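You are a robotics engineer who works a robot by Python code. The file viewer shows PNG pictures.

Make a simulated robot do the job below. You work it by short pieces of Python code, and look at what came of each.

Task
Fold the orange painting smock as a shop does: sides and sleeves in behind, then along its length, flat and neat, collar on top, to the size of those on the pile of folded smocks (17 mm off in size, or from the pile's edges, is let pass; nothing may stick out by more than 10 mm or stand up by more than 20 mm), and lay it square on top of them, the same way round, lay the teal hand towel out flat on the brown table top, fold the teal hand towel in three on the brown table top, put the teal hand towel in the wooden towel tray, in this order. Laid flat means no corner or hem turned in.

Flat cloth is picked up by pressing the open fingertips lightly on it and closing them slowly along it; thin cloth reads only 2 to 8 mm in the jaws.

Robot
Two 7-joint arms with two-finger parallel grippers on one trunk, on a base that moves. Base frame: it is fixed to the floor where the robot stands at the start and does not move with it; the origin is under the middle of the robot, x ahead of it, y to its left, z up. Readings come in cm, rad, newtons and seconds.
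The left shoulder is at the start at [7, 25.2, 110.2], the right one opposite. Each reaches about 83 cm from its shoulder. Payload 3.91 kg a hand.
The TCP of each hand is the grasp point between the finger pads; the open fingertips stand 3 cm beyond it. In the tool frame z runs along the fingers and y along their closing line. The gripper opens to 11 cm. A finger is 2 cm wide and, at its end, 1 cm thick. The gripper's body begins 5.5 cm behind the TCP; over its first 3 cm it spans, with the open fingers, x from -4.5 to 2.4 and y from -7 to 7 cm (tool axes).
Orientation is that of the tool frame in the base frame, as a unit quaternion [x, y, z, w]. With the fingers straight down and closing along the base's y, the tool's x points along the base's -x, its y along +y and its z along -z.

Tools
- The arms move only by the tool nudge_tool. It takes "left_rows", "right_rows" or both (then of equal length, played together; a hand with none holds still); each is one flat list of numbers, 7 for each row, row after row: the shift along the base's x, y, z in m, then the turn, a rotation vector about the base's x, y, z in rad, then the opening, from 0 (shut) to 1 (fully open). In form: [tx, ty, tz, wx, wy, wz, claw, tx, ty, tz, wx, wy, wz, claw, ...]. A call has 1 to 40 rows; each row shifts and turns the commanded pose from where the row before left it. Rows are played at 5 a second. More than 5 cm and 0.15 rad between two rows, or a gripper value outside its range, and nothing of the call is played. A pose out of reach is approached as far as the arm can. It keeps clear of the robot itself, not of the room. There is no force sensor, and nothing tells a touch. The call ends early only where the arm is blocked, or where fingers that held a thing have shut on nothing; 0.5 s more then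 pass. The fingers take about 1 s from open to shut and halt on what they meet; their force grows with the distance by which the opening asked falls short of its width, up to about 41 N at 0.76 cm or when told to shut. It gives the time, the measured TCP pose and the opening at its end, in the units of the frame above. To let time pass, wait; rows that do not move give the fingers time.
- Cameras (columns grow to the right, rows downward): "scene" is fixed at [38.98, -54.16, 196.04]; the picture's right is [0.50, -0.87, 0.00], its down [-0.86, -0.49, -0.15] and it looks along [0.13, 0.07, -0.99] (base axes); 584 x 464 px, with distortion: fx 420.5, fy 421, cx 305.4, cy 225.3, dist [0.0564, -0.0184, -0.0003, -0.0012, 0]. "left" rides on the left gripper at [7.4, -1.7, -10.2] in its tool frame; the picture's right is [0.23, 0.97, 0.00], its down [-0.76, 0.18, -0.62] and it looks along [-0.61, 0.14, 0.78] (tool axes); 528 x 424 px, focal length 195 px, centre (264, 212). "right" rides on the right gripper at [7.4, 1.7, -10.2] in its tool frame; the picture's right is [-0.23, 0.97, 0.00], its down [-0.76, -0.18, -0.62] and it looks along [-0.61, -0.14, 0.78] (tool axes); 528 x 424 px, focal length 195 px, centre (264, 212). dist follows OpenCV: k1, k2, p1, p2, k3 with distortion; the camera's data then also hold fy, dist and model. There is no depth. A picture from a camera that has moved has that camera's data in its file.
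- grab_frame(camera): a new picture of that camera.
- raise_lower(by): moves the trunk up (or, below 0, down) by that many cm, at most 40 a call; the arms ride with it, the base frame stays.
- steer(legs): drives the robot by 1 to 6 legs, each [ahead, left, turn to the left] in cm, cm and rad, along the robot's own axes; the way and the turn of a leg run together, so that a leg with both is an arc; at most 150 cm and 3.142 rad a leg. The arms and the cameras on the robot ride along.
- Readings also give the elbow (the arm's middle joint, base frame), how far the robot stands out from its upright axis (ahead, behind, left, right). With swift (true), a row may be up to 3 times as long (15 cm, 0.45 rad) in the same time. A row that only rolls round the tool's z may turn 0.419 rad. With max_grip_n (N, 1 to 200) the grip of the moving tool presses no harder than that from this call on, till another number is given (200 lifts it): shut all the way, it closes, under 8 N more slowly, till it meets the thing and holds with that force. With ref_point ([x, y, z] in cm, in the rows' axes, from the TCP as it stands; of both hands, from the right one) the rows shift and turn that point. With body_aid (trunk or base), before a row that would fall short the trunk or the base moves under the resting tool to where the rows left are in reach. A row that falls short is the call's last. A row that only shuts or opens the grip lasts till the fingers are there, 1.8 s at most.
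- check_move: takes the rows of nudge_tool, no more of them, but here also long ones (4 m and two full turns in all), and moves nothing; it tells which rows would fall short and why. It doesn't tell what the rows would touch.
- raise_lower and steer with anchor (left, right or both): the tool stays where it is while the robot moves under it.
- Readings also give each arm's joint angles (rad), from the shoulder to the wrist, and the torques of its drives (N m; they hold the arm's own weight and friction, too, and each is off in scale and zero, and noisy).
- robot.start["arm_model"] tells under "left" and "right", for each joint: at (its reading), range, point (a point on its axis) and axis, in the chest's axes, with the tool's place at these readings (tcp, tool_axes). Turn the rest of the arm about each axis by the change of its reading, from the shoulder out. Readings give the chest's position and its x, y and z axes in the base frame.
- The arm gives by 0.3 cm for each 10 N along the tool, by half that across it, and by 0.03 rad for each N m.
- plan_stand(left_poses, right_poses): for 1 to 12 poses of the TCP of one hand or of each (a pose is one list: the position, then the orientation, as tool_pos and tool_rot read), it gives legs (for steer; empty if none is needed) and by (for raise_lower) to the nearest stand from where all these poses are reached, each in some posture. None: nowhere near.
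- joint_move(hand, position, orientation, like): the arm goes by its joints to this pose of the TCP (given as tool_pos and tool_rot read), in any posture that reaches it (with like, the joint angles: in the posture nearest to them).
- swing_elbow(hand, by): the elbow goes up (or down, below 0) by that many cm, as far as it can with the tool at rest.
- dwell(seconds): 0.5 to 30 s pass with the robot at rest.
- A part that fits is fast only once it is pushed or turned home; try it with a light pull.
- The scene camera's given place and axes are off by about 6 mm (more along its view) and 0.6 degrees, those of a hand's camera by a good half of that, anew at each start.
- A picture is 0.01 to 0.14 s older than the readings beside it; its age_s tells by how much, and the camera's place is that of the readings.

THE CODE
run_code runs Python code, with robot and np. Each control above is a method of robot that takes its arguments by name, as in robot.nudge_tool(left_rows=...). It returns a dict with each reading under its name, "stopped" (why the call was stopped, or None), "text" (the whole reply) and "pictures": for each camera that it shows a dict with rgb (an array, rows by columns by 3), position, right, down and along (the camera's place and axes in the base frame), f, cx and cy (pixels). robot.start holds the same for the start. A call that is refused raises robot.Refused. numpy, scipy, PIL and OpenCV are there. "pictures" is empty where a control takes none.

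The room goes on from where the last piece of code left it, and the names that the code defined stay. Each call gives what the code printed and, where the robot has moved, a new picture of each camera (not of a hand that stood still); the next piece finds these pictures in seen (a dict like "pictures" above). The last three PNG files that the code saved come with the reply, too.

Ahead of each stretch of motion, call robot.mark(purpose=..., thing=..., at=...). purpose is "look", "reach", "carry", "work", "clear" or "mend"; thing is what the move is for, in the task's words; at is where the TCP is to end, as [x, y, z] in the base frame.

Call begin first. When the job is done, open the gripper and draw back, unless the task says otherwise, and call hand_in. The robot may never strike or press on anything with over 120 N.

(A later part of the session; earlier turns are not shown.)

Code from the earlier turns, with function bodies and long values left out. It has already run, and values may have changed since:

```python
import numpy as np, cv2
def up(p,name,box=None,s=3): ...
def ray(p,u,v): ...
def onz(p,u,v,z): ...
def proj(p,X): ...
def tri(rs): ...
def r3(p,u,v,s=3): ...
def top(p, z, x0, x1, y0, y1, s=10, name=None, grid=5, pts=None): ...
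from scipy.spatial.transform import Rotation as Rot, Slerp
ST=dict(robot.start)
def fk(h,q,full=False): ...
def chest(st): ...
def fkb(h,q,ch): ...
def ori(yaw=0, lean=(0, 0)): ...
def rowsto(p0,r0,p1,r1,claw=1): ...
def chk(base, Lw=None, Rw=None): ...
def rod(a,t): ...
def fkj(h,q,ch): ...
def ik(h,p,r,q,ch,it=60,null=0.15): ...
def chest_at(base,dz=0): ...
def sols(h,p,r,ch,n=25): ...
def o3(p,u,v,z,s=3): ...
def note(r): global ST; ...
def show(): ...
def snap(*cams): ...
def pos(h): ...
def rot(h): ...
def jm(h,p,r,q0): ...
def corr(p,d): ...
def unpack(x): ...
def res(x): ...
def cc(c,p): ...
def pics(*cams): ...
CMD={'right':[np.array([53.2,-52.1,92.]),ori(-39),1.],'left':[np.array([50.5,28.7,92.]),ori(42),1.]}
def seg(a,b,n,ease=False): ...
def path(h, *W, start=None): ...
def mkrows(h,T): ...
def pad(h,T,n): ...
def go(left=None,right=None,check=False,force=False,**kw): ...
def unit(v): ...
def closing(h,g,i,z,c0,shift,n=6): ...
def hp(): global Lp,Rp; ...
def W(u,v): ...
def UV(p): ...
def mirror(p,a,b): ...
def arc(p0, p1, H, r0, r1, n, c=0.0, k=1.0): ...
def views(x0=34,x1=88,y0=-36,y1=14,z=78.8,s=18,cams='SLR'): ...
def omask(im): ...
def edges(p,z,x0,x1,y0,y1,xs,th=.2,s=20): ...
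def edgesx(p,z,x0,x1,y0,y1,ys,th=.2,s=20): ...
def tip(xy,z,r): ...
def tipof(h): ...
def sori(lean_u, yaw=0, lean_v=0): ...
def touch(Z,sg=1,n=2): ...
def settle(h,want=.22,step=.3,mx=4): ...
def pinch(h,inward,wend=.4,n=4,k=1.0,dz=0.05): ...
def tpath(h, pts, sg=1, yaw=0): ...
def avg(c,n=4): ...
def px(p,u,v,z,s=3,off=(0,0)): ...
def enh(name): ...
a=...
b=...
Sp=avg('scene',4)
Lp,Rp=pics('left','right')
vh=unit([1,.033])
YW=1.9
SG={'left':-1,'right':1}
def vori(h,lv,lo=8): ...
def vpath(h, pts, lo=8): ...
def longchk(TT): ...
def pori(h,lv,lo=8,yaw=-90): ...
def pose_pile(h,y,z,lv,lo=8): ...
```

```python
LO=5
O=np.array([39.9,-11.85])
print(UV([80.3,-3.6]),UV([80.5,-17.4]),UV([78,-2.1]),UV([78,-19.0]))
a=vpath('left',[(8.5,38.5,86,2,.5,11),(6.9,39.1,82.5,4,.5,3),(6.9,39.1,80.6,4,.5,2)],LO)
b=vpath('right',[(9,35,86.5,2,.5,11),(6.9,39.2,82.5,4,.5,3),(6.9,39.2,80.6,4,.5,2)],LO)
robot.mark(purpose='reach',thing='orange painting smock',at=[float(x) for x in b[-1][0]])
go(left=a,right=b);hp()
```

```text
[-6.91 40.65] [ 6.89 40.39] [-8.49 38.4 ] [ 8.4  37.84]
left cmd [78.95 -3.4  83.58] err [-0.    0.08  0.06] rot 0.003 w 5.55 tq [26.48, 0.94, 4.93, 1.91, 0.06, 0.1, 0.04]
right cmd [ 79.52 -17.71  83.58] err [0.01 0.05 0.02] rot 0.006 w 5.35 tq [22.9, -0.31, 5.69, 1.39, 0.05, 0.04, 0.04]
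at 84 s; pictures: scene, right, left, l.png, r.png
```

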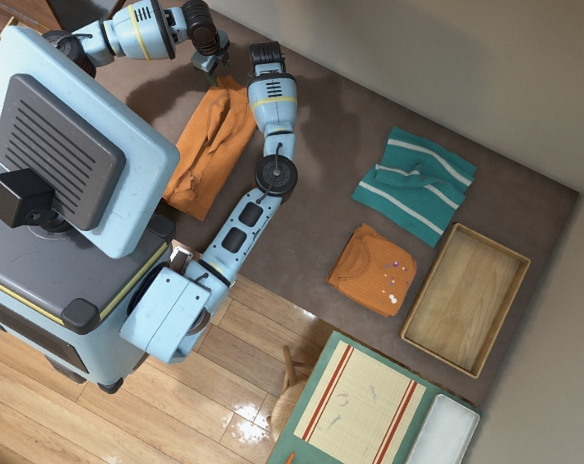

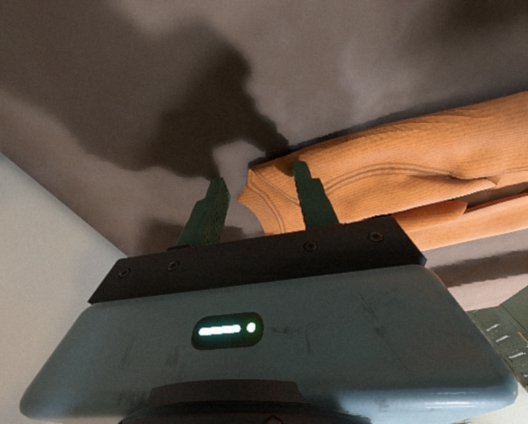

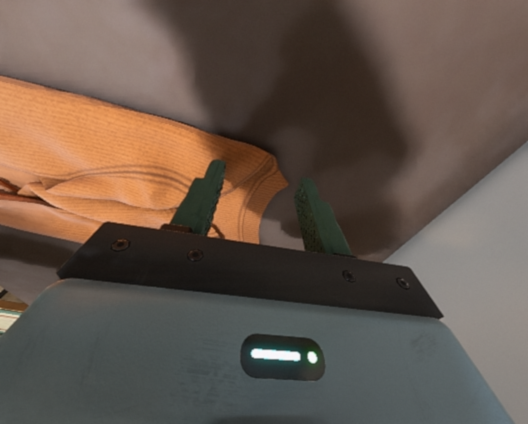

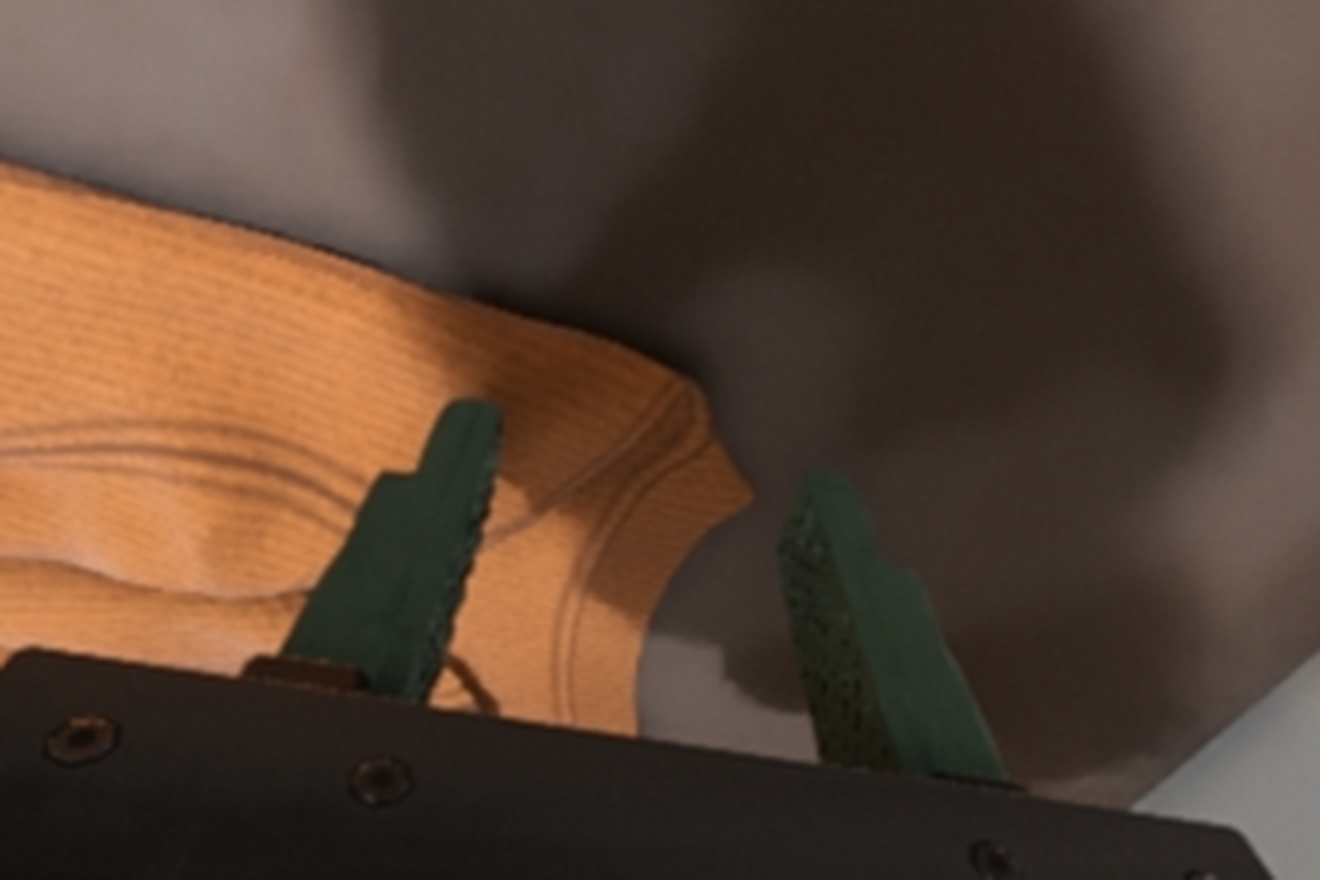

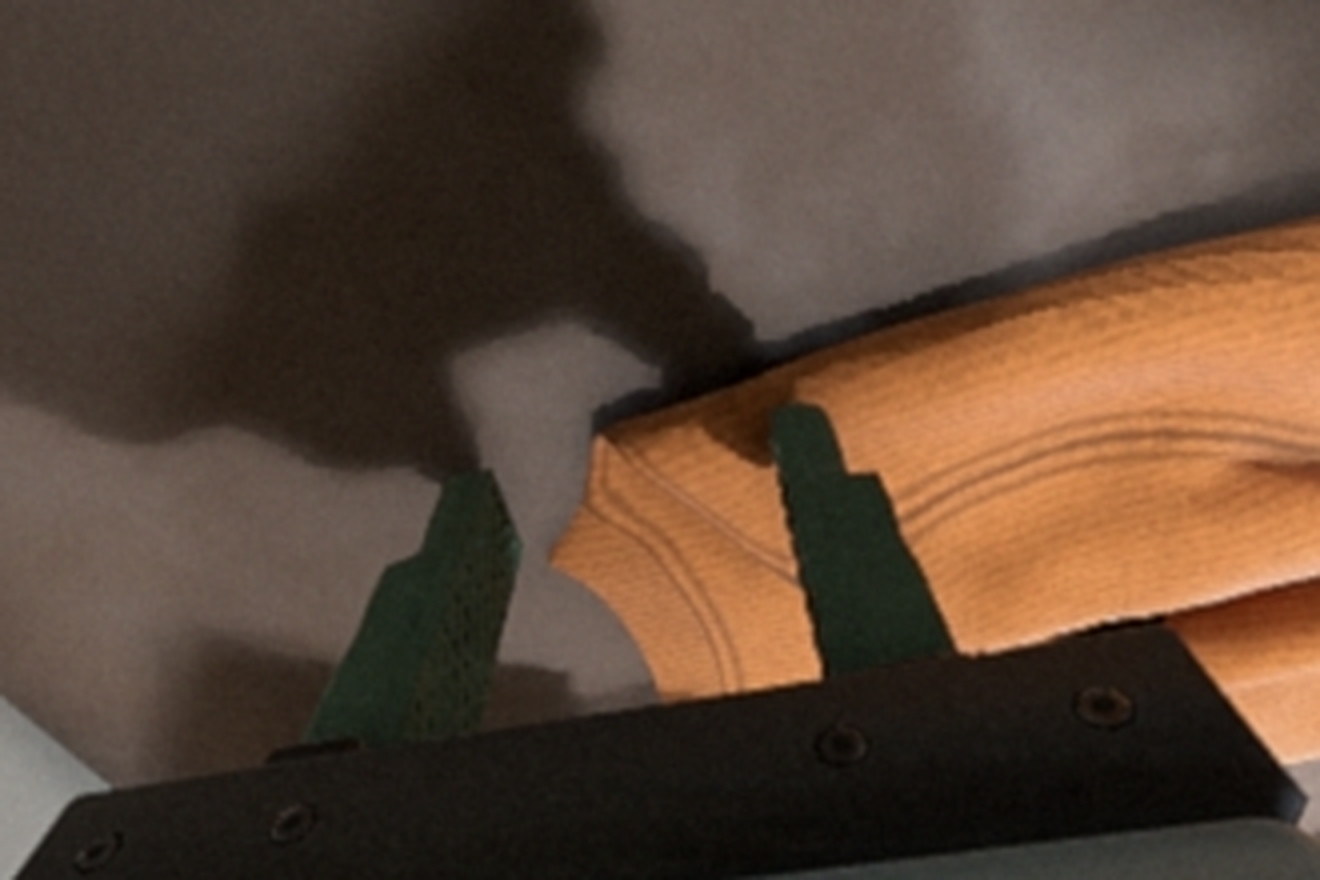

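```python
go(left=vpath('left',[(6.8,39.2,78.0,4,.5,3)],LO),right=vpath('right',[(6.9,39.3,78.5,4,.5,3)],LO))
print(settle('left'),settle('right'),tipof('left'),tipof('right'));hp()
```

```text
left cmd [79.05 -3.49 80.98] err [-0.12  0.03  0.17] rot 0.001 w 5.56 tq [25.57, -0.13, 4.46, 0.26, 0.04, 0.05, -0.01]
right cmd [ 79.62 -17.7   81.48] err [0.01 0.09 0.45] rot 0.007 w 5.35 tq [19.44, -0.48, 3.85, 0.9, -0.04, 0.04, 0.06]
0.1686959463727078 0.44869594637270893 [78.73 -3.73 78.17] [ 79.43 -17.36  78.95]
at 85 s; pictures: scene, right, left, l.png, r.png
```

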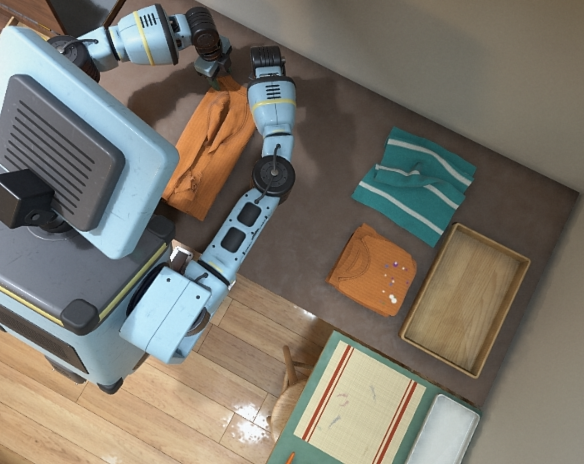

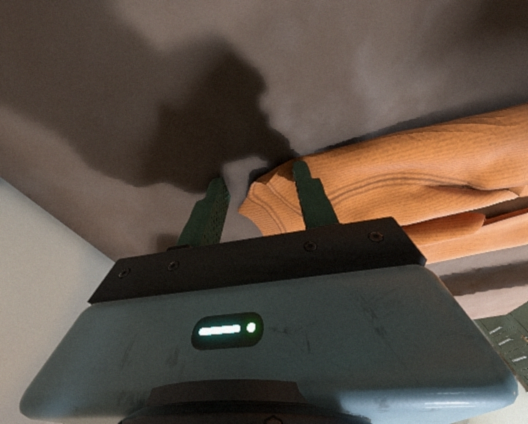

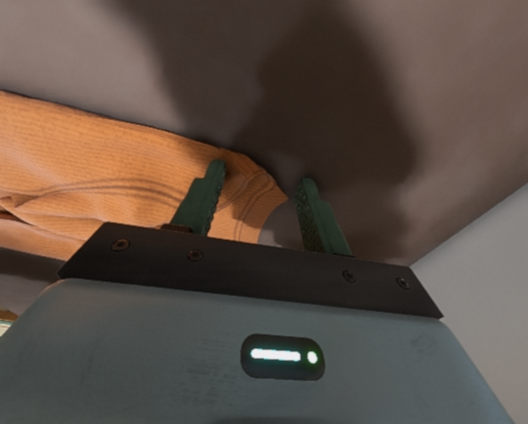

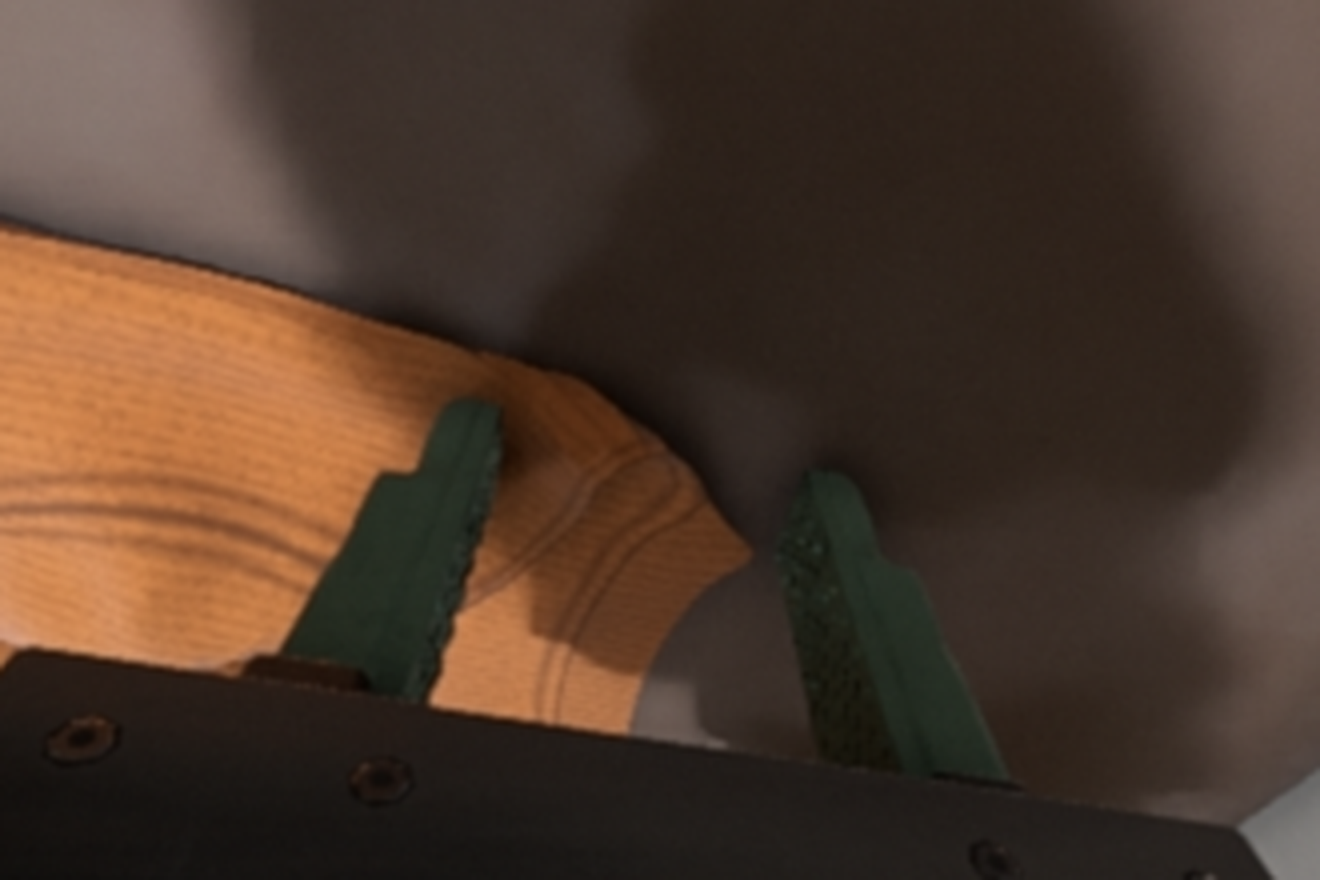

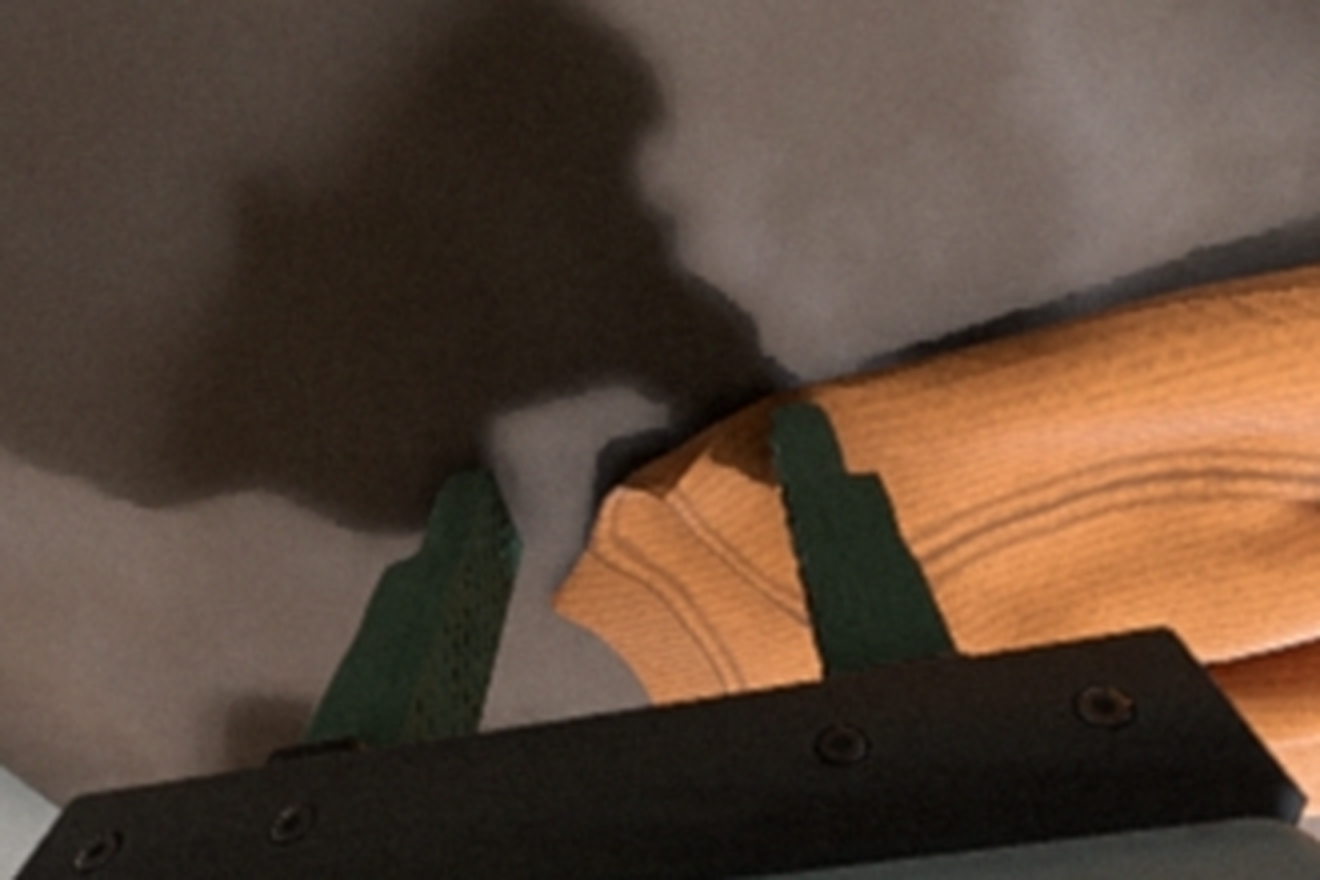

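```python
robot.mark(purpose='work',thing='orange painting smock',at=[*map(float,W(6.9,4.8)),84])
go(left=pinch('left',-vh,.6,n=6,k=.95,dz=0.0),right=pinch('right',-vh,.6,n=6,k=.95,dz=.15))
hp();print(UV(tipof('left')),UV(tipof('right')))
```

```text
left cmd [76.73 -3.57 81.14] err [-0.01  0.03  0.23] rot 0.002 w 0.53 tq [23.89, 0.5, 5.14, 1.72, 0.04, -0.1, 0.13]
right cmd [ 77.3  -17.78  81.79] err [0.05 0.16 0.22] rot 0.008 w 0.4 tq [19.68, -0.46, 5.32, 0.7, 0.08, -0.23, 0.01]
[-6.83 36.87] [ 6.73 37.05]
at 87 s; pictures: scene, right, left, l.png, r.png
```

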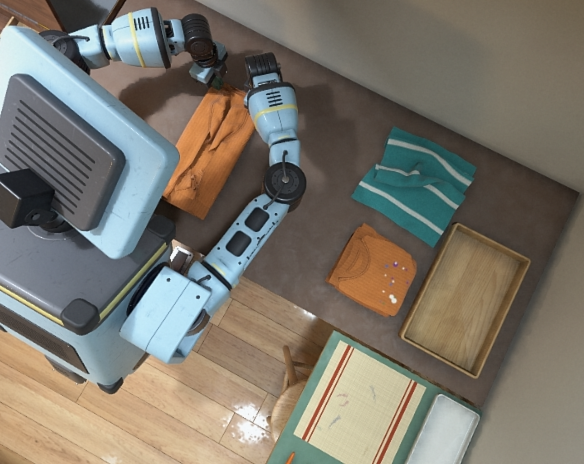

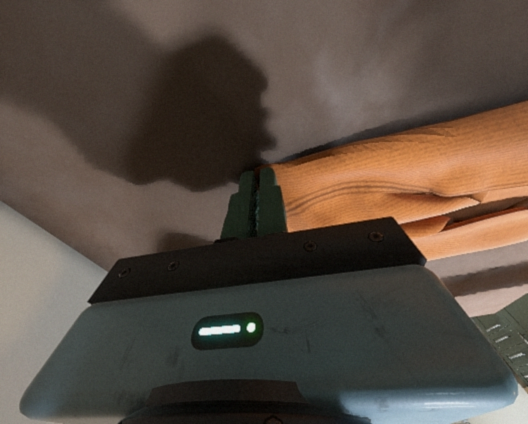

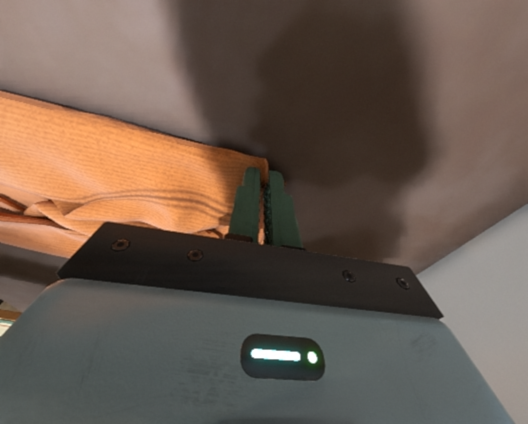

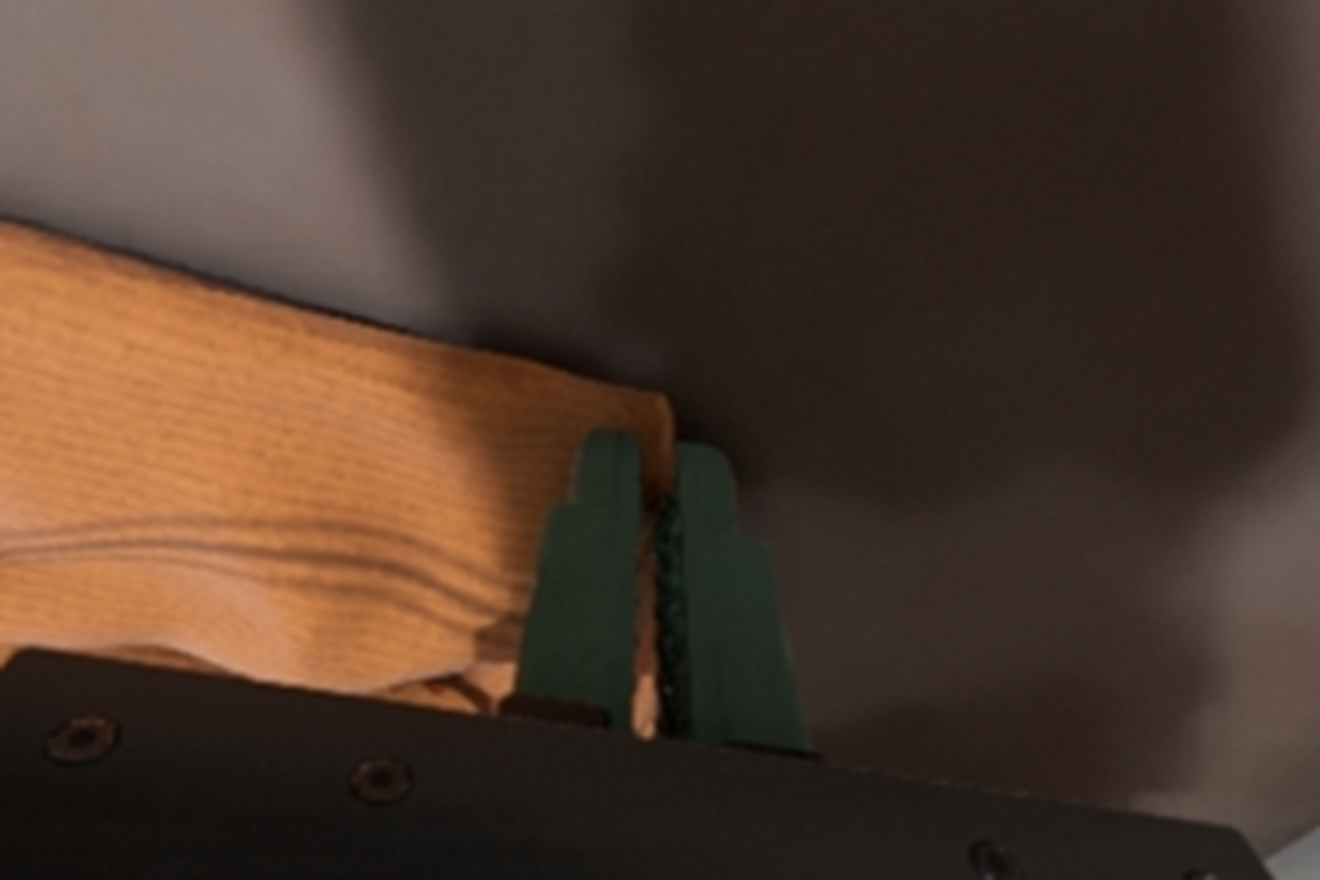

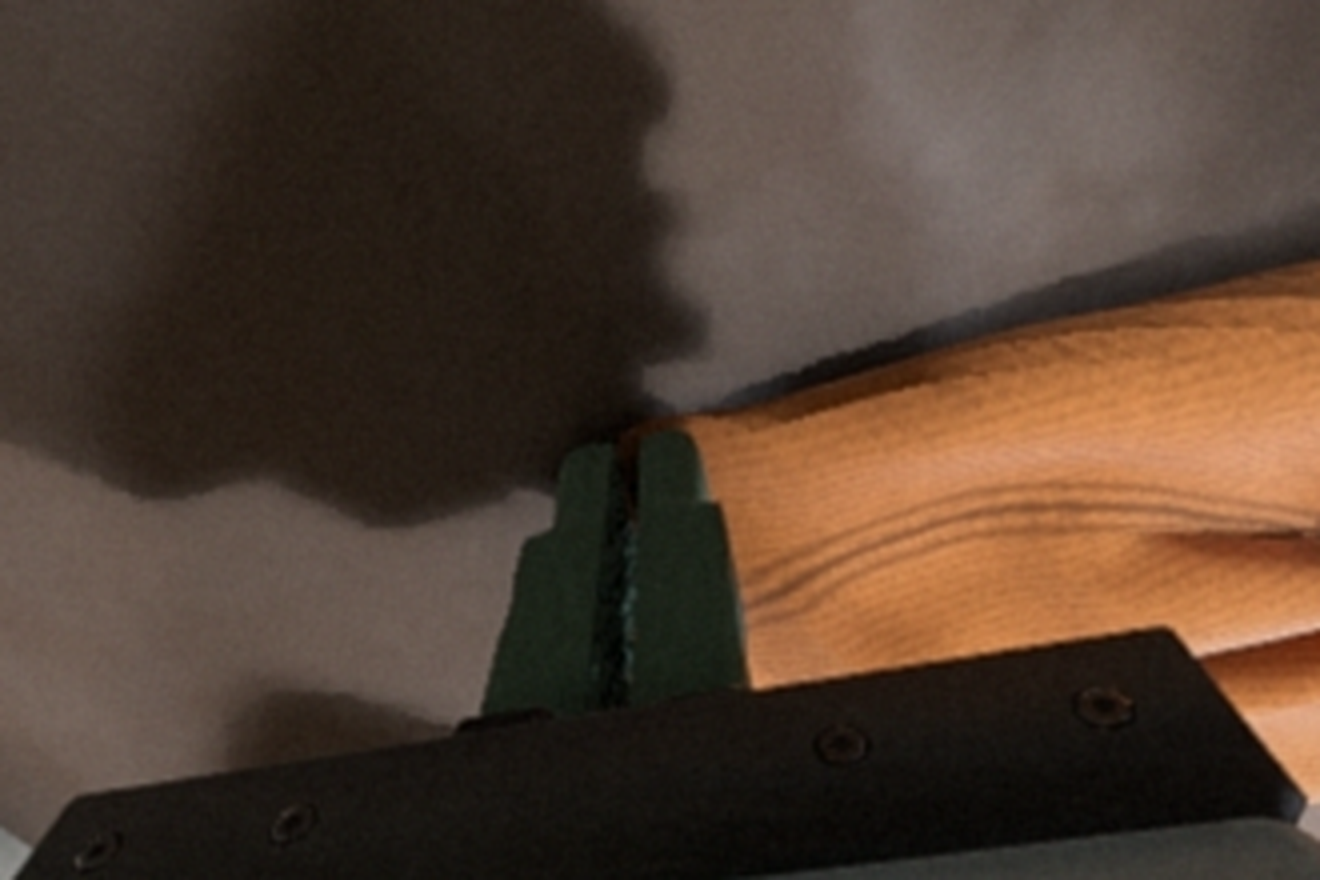

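```python
def archpts(u,z0):
    return [(u,36.2,z0+3.2,2,0,2),(u,33.5,z0+7.6,-2,0,2),(u,28.5,z0+12,-6,0,2),(u,21.5,z0+14.8,-10,0,2),(u,15,z0+13.8,-10,0,2),(u,9.8,z0+10.4,-7,0,2),(u,6.5,z0+6.8,-3,0,2),(u,5.4,z0+4.6,0,0,2)]
AL=vpath('left',archpts(6.9,78.1),LO);AR=vpath('right',archpts(6.85,78.6),LO)
go(left=AL[:8],right=AR[:8])
Sp=avg('scene',2);Lp,Rp=pics('left','right');up(Sp,'s.png',(130,30,330,240),5);up(Lp,'l.png',(0,0,528,300),3);up(Rp,'r.png',(0,0,528,300),3)
```

```text
left cmd [60.63 -4.   95.84] err [-0.01  0.1   0.15] rot 0.008 w 0.49 tq [19.22, -0.1, 6.32, -0.02, -0.27, 0.04, 0.04]
right cmd [ 61.1  -18.27  96.34] err [-0.03 -0.    0.09] rot 0.004 w 0.38 tq [17.05, -0.09, 8.06, -0.71, -0.12, -0.03, -0.03]
at 89 s; pictures: scene, right, left, s.png, l.png, r.png
```

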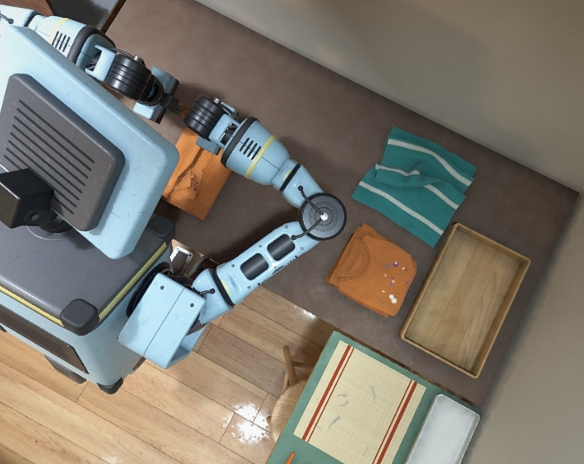

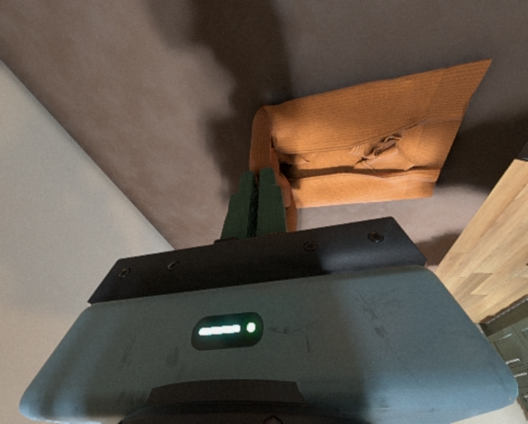

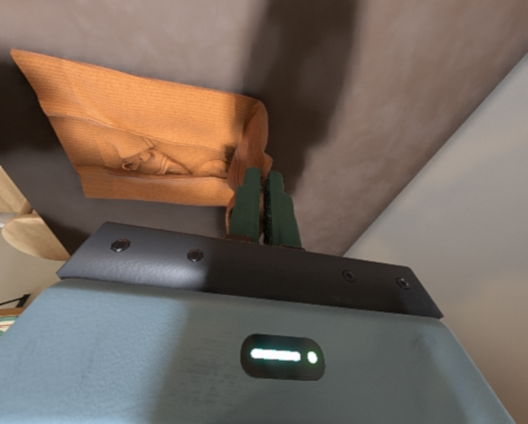

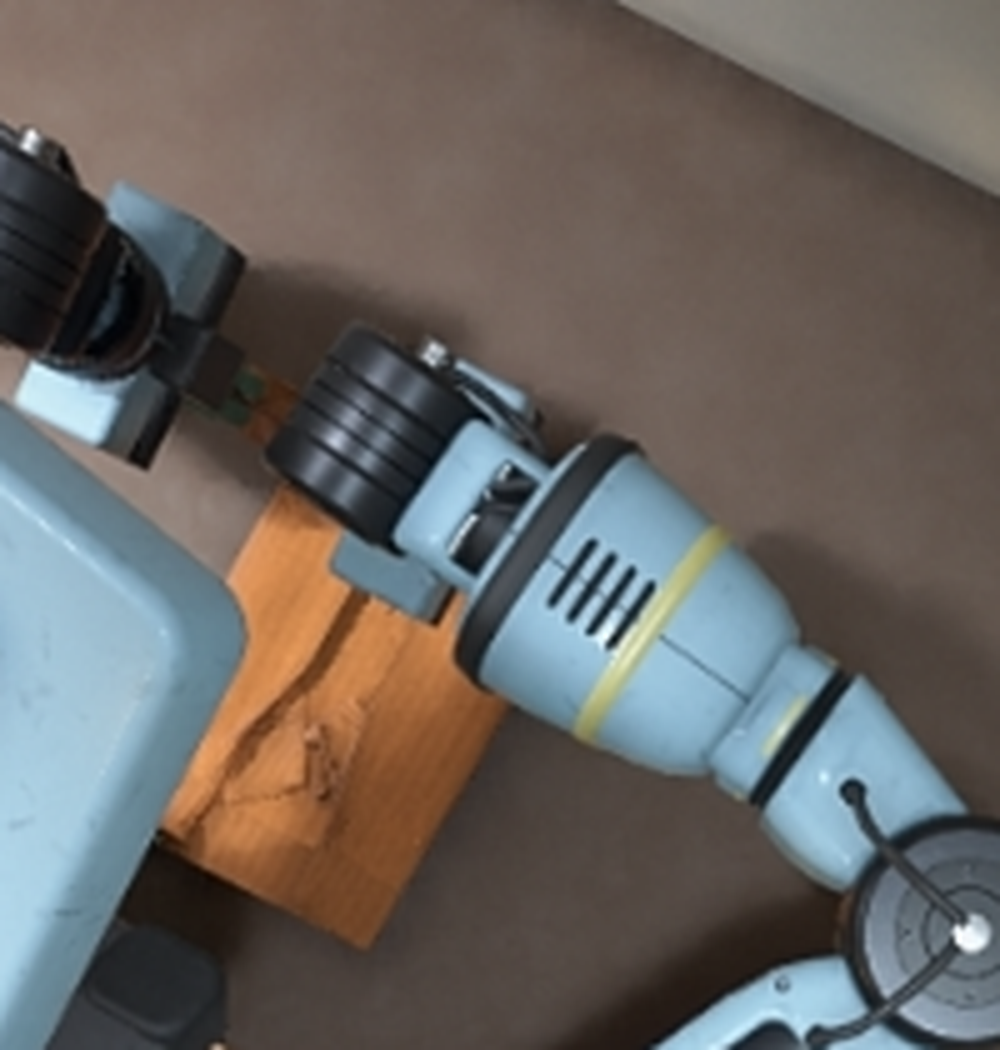

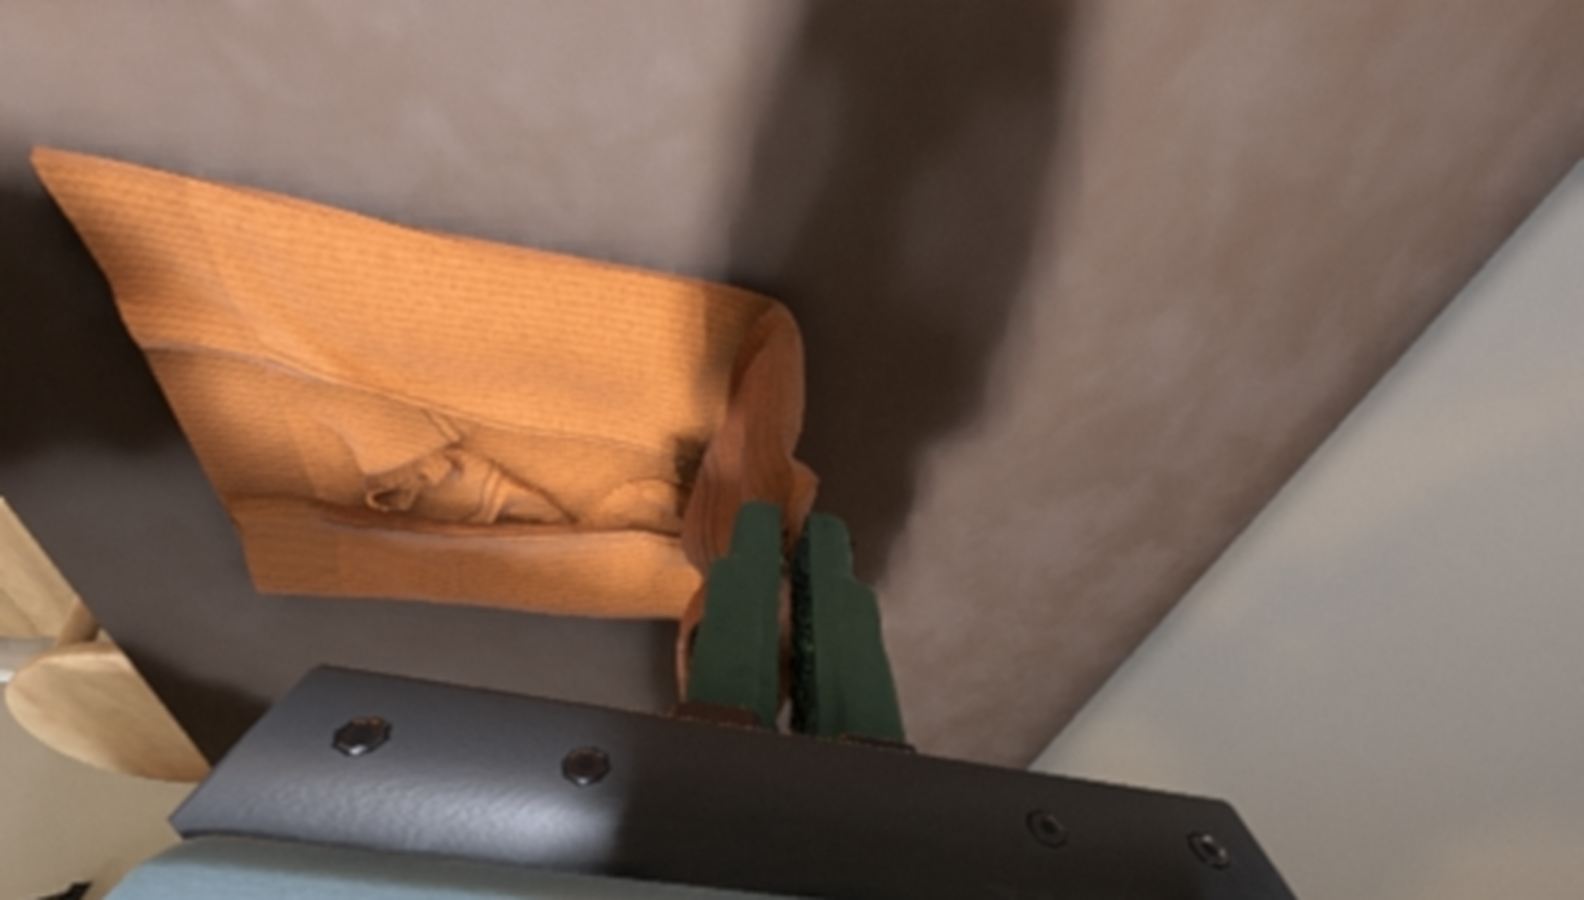

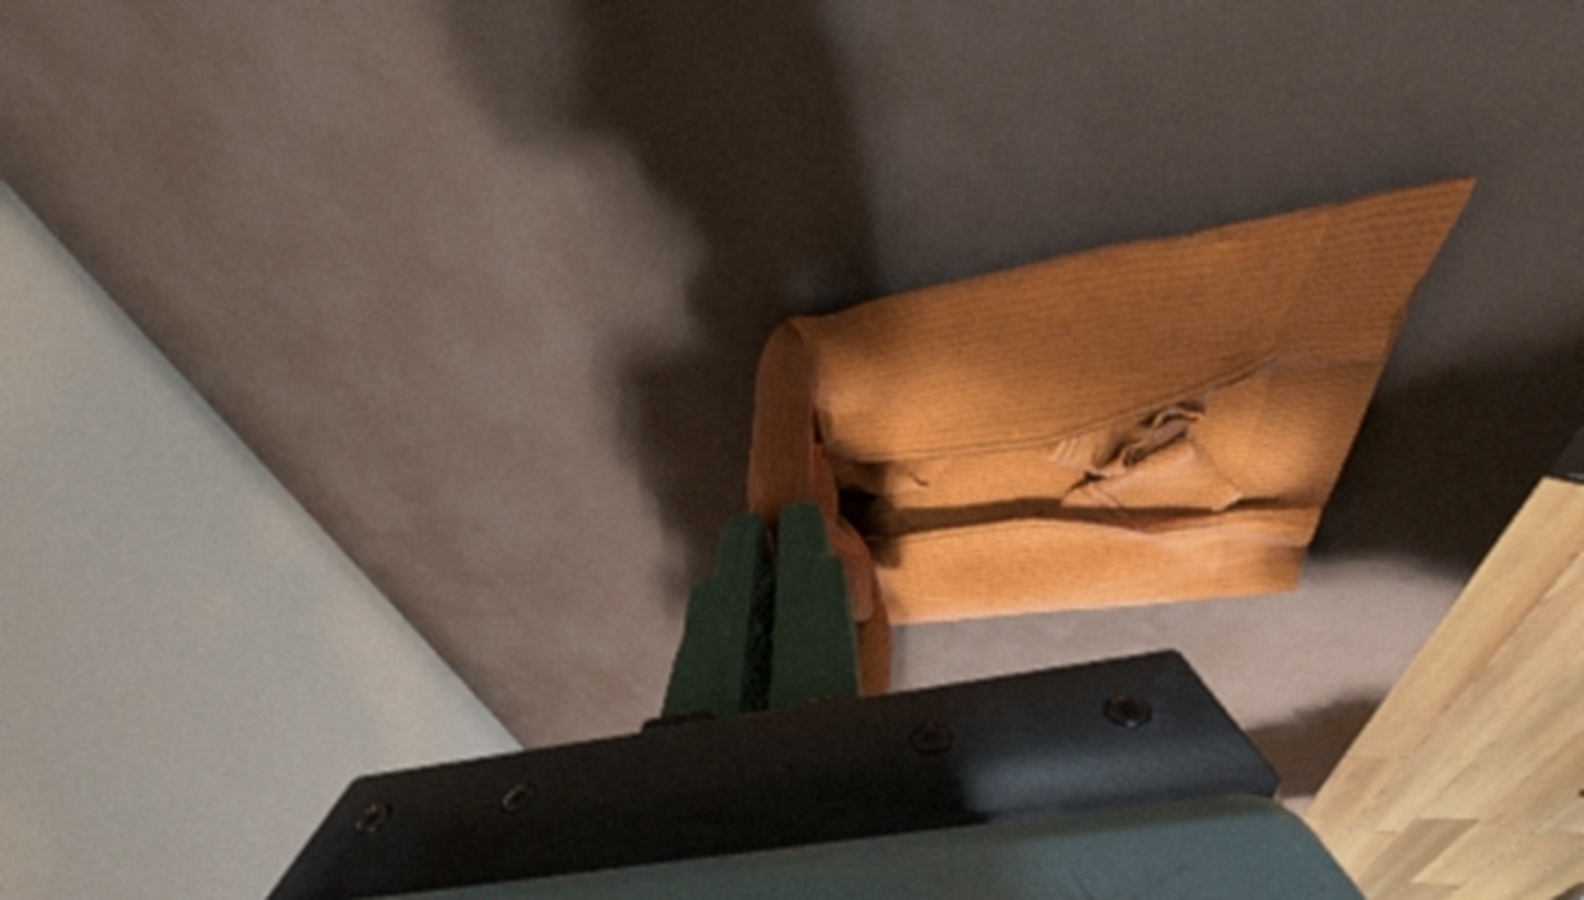

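```python
go(left=AL[8:],right=AR[8:])
Sp=avg('scene',3);Lp,Rp=pics('left','right');top(Sp,80,34,66,-26,4,28,'s.png',grid=2);up(Lp,'l.png',(0,0,528,300),3);up(Rp,'r.png',(0,0,528,300),3)
```

```text
left cmd [45.06 -4.51 85.69] err [-0.    0.08  0.07] rot 0.004 w 0.49 tq [15.47, 0.51, 5.4, 2.79, 0.08, 0.23, 0.05]
right cmd [ 45.53 -18.78  86.19] err [0.02 0.07 0.01] rot 0.004 w 0.39 tq [13.11, 0.43, 6.08, 1.72, -0.03, 0.14, 0.03]
at 95 s; pictures: scene, right, left, s.png, l.png, r.png
```

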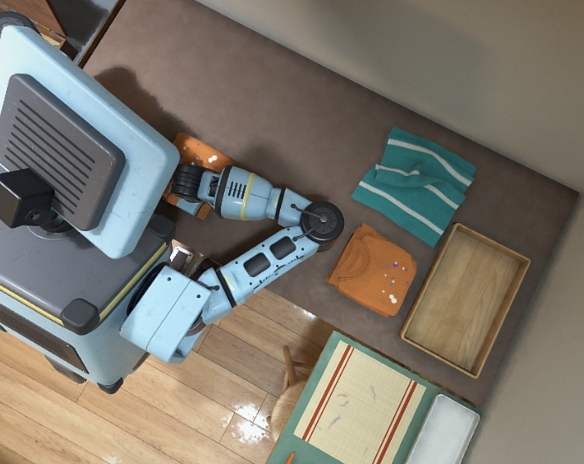

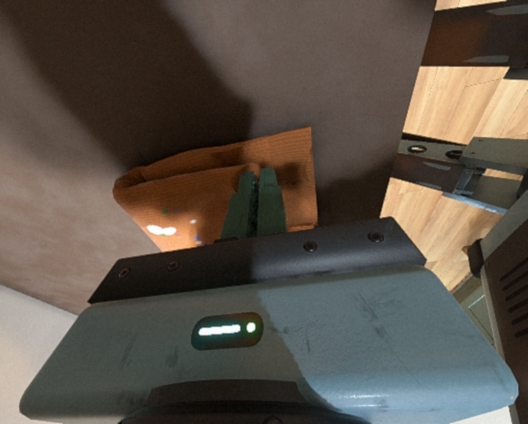

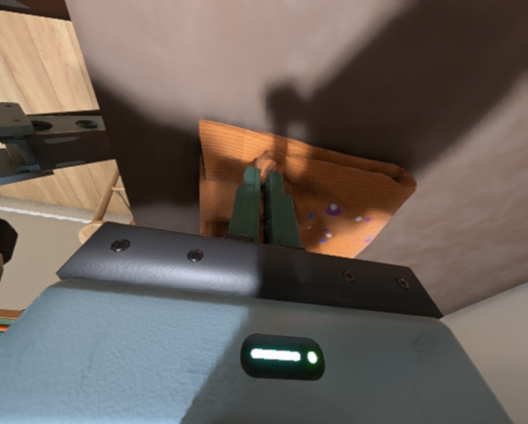

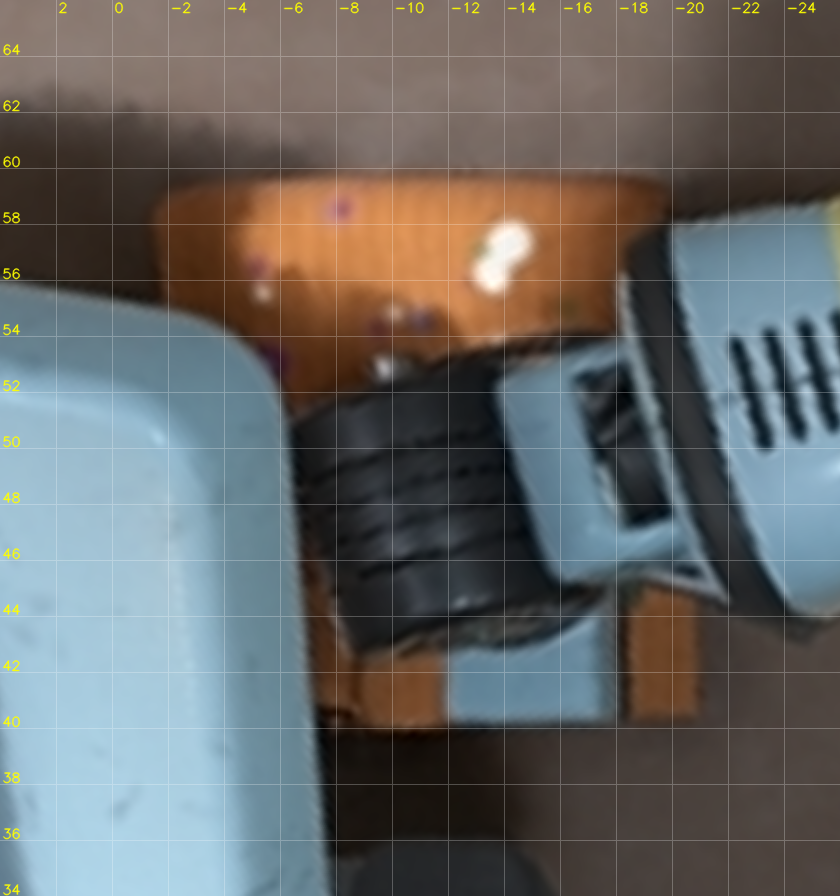

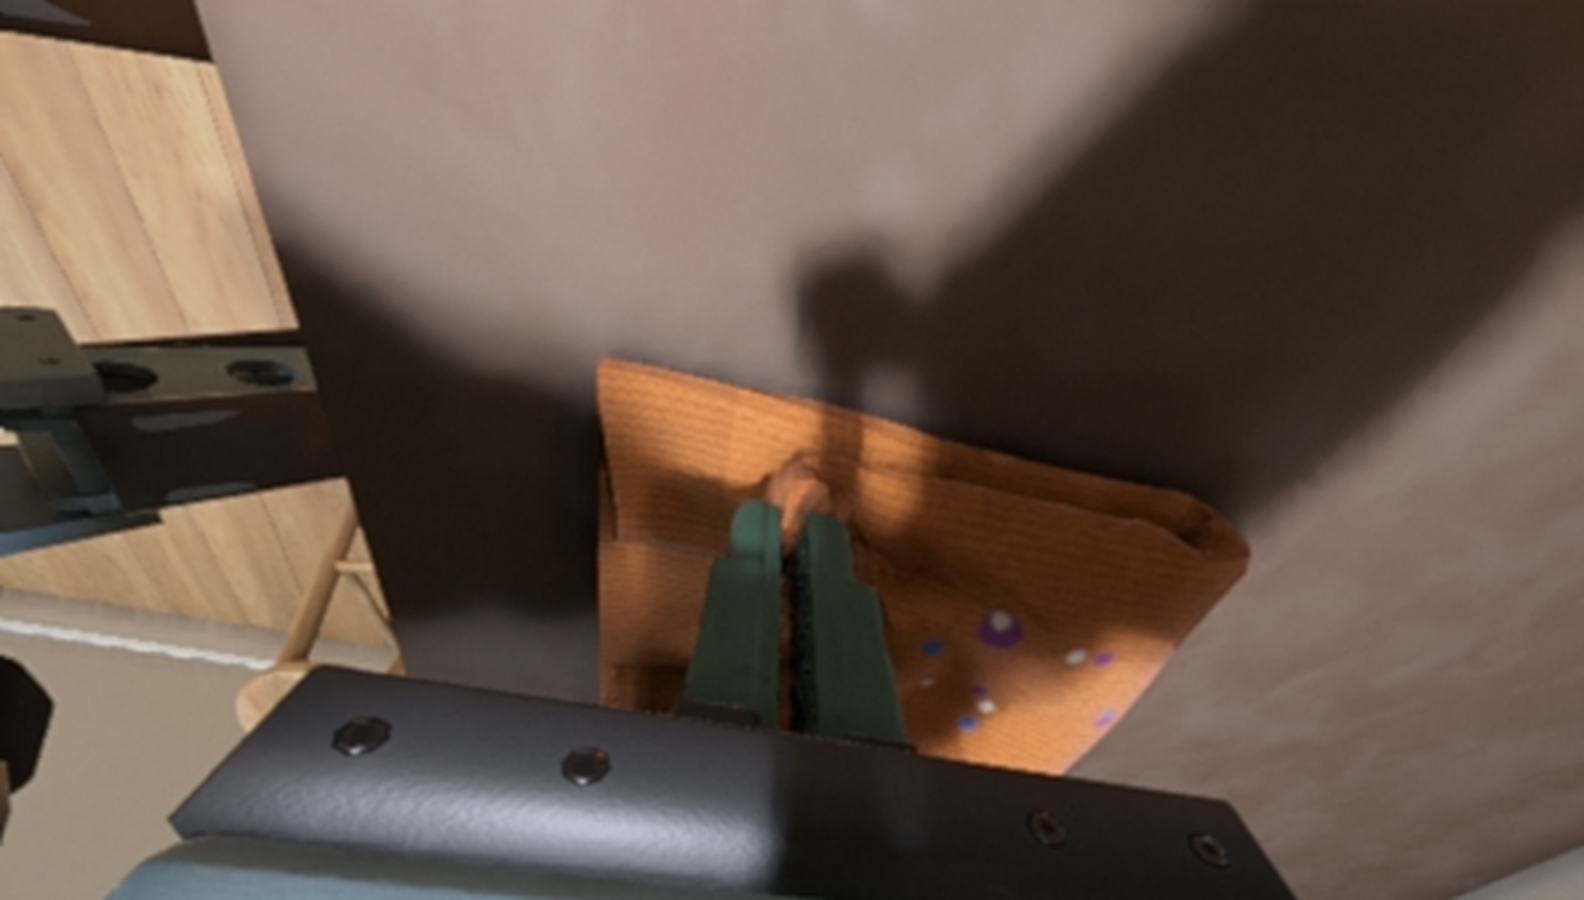

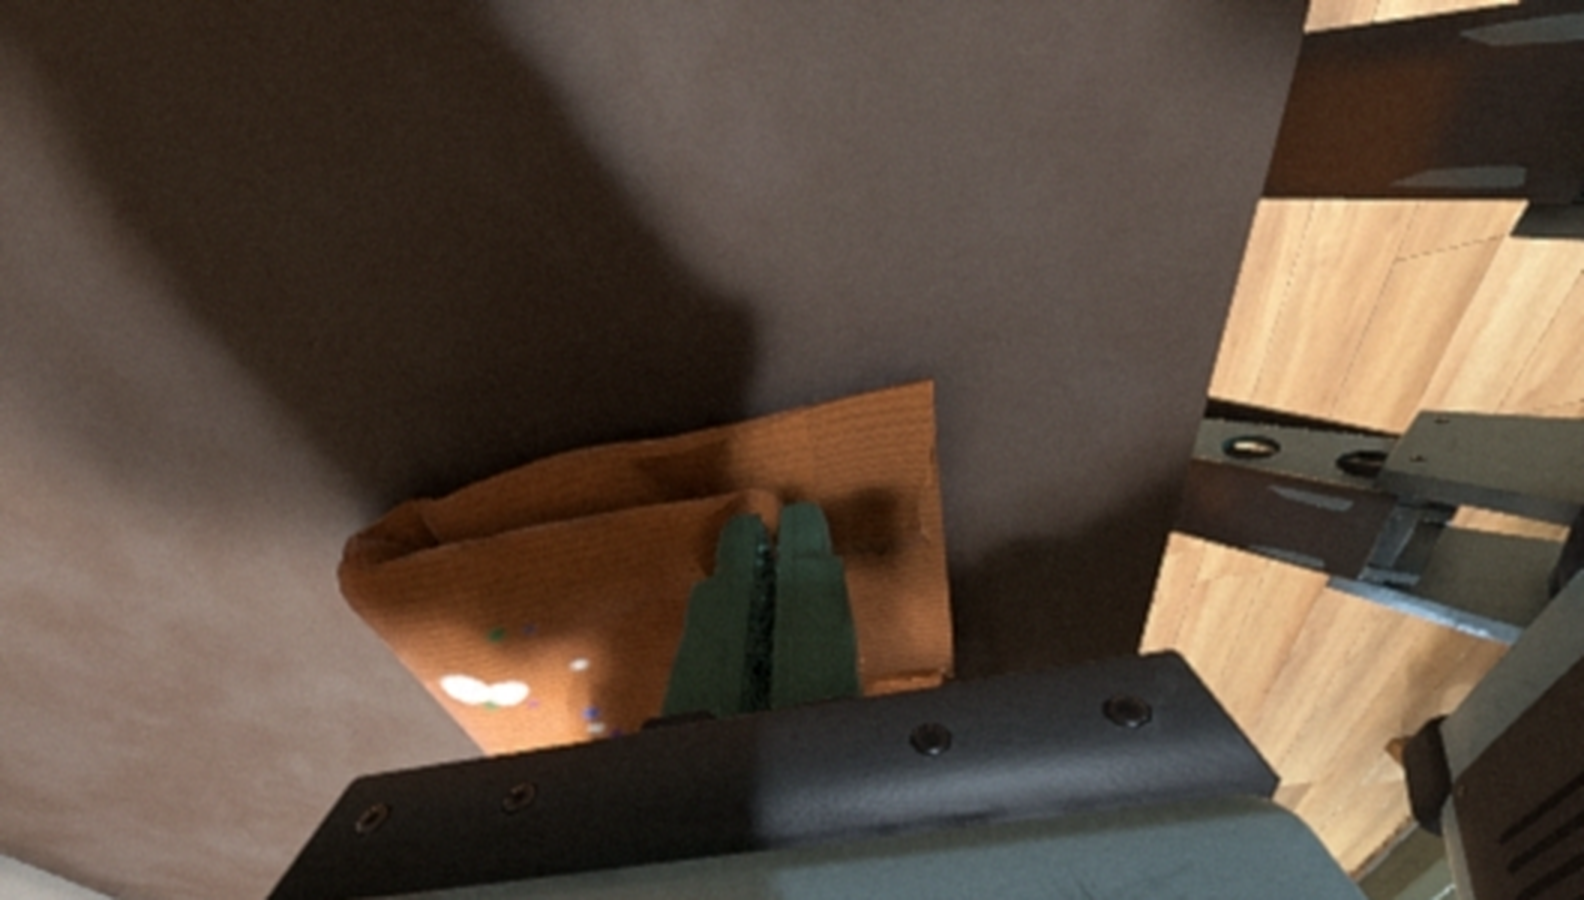

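```python
go(left=vpath('left',[(6.9,5.2,80.9,0,0,3)],LO),right=vpath('right',[(6.85,5.3,81.4,0,0,3)],LO))
robot.mark(purpose='clear',thing='orange painting smock',at=[*map(float,W(7,14)),92])
def rel(z0): return [(6.9,4.6,z0+2.9,3,.22,2),(6.9,1.6,z0+2.6,12,.22,3),(6.9,1.3,z0+6,14,.3,2),(7,14,z0+11,14,.55,5)]
go(left=vpath('left',rel(78.1),LO),right=vpath('right',rel(78.6),LO))
Sp=avg('scene',3);Lp,Rp=pics('left','right');top(Sp,80,34,66,-26,4,28,'s.png',grid=2);up(Lp,'l.png',(0,0,528,300),3);up(Rp,'r.png',(0,0,528,300),3)
```

```text
left cmd [44.86 -4.52 83.89] err [-0.    0.12  0.09] rot 0.004 w 0.49 tq [16.62, 1.01, 5.69, 3.2, 0.15, 0.02, 0.15]
right cmd [ 45.43 -18.78  84.39] err [0.08 0.06 0.02] rot 0.004 w 0.39 tq [13.12, 0.41, 6.16, 2.04, -0.02, 0.06, 0.06]
left cmd [54.38 -4.11 92.  ] err [-0.01  0.02  0.13] rot 0.003 w 6.04 tq [19.68, 1.37, 6.29, 1.31, 0.16, 0.19, 0.12]
right cmd [ 54.85 -18.62  92.5 ] err [0.04 0.04 0.13] rot 0.007 w 6.04 tq [16.79, 0.19, 7.6, 0.47, 0.12, 0.12, 0.07]
at 104 s; pictures: scene, right, left, s.png, l.png, r.png
```

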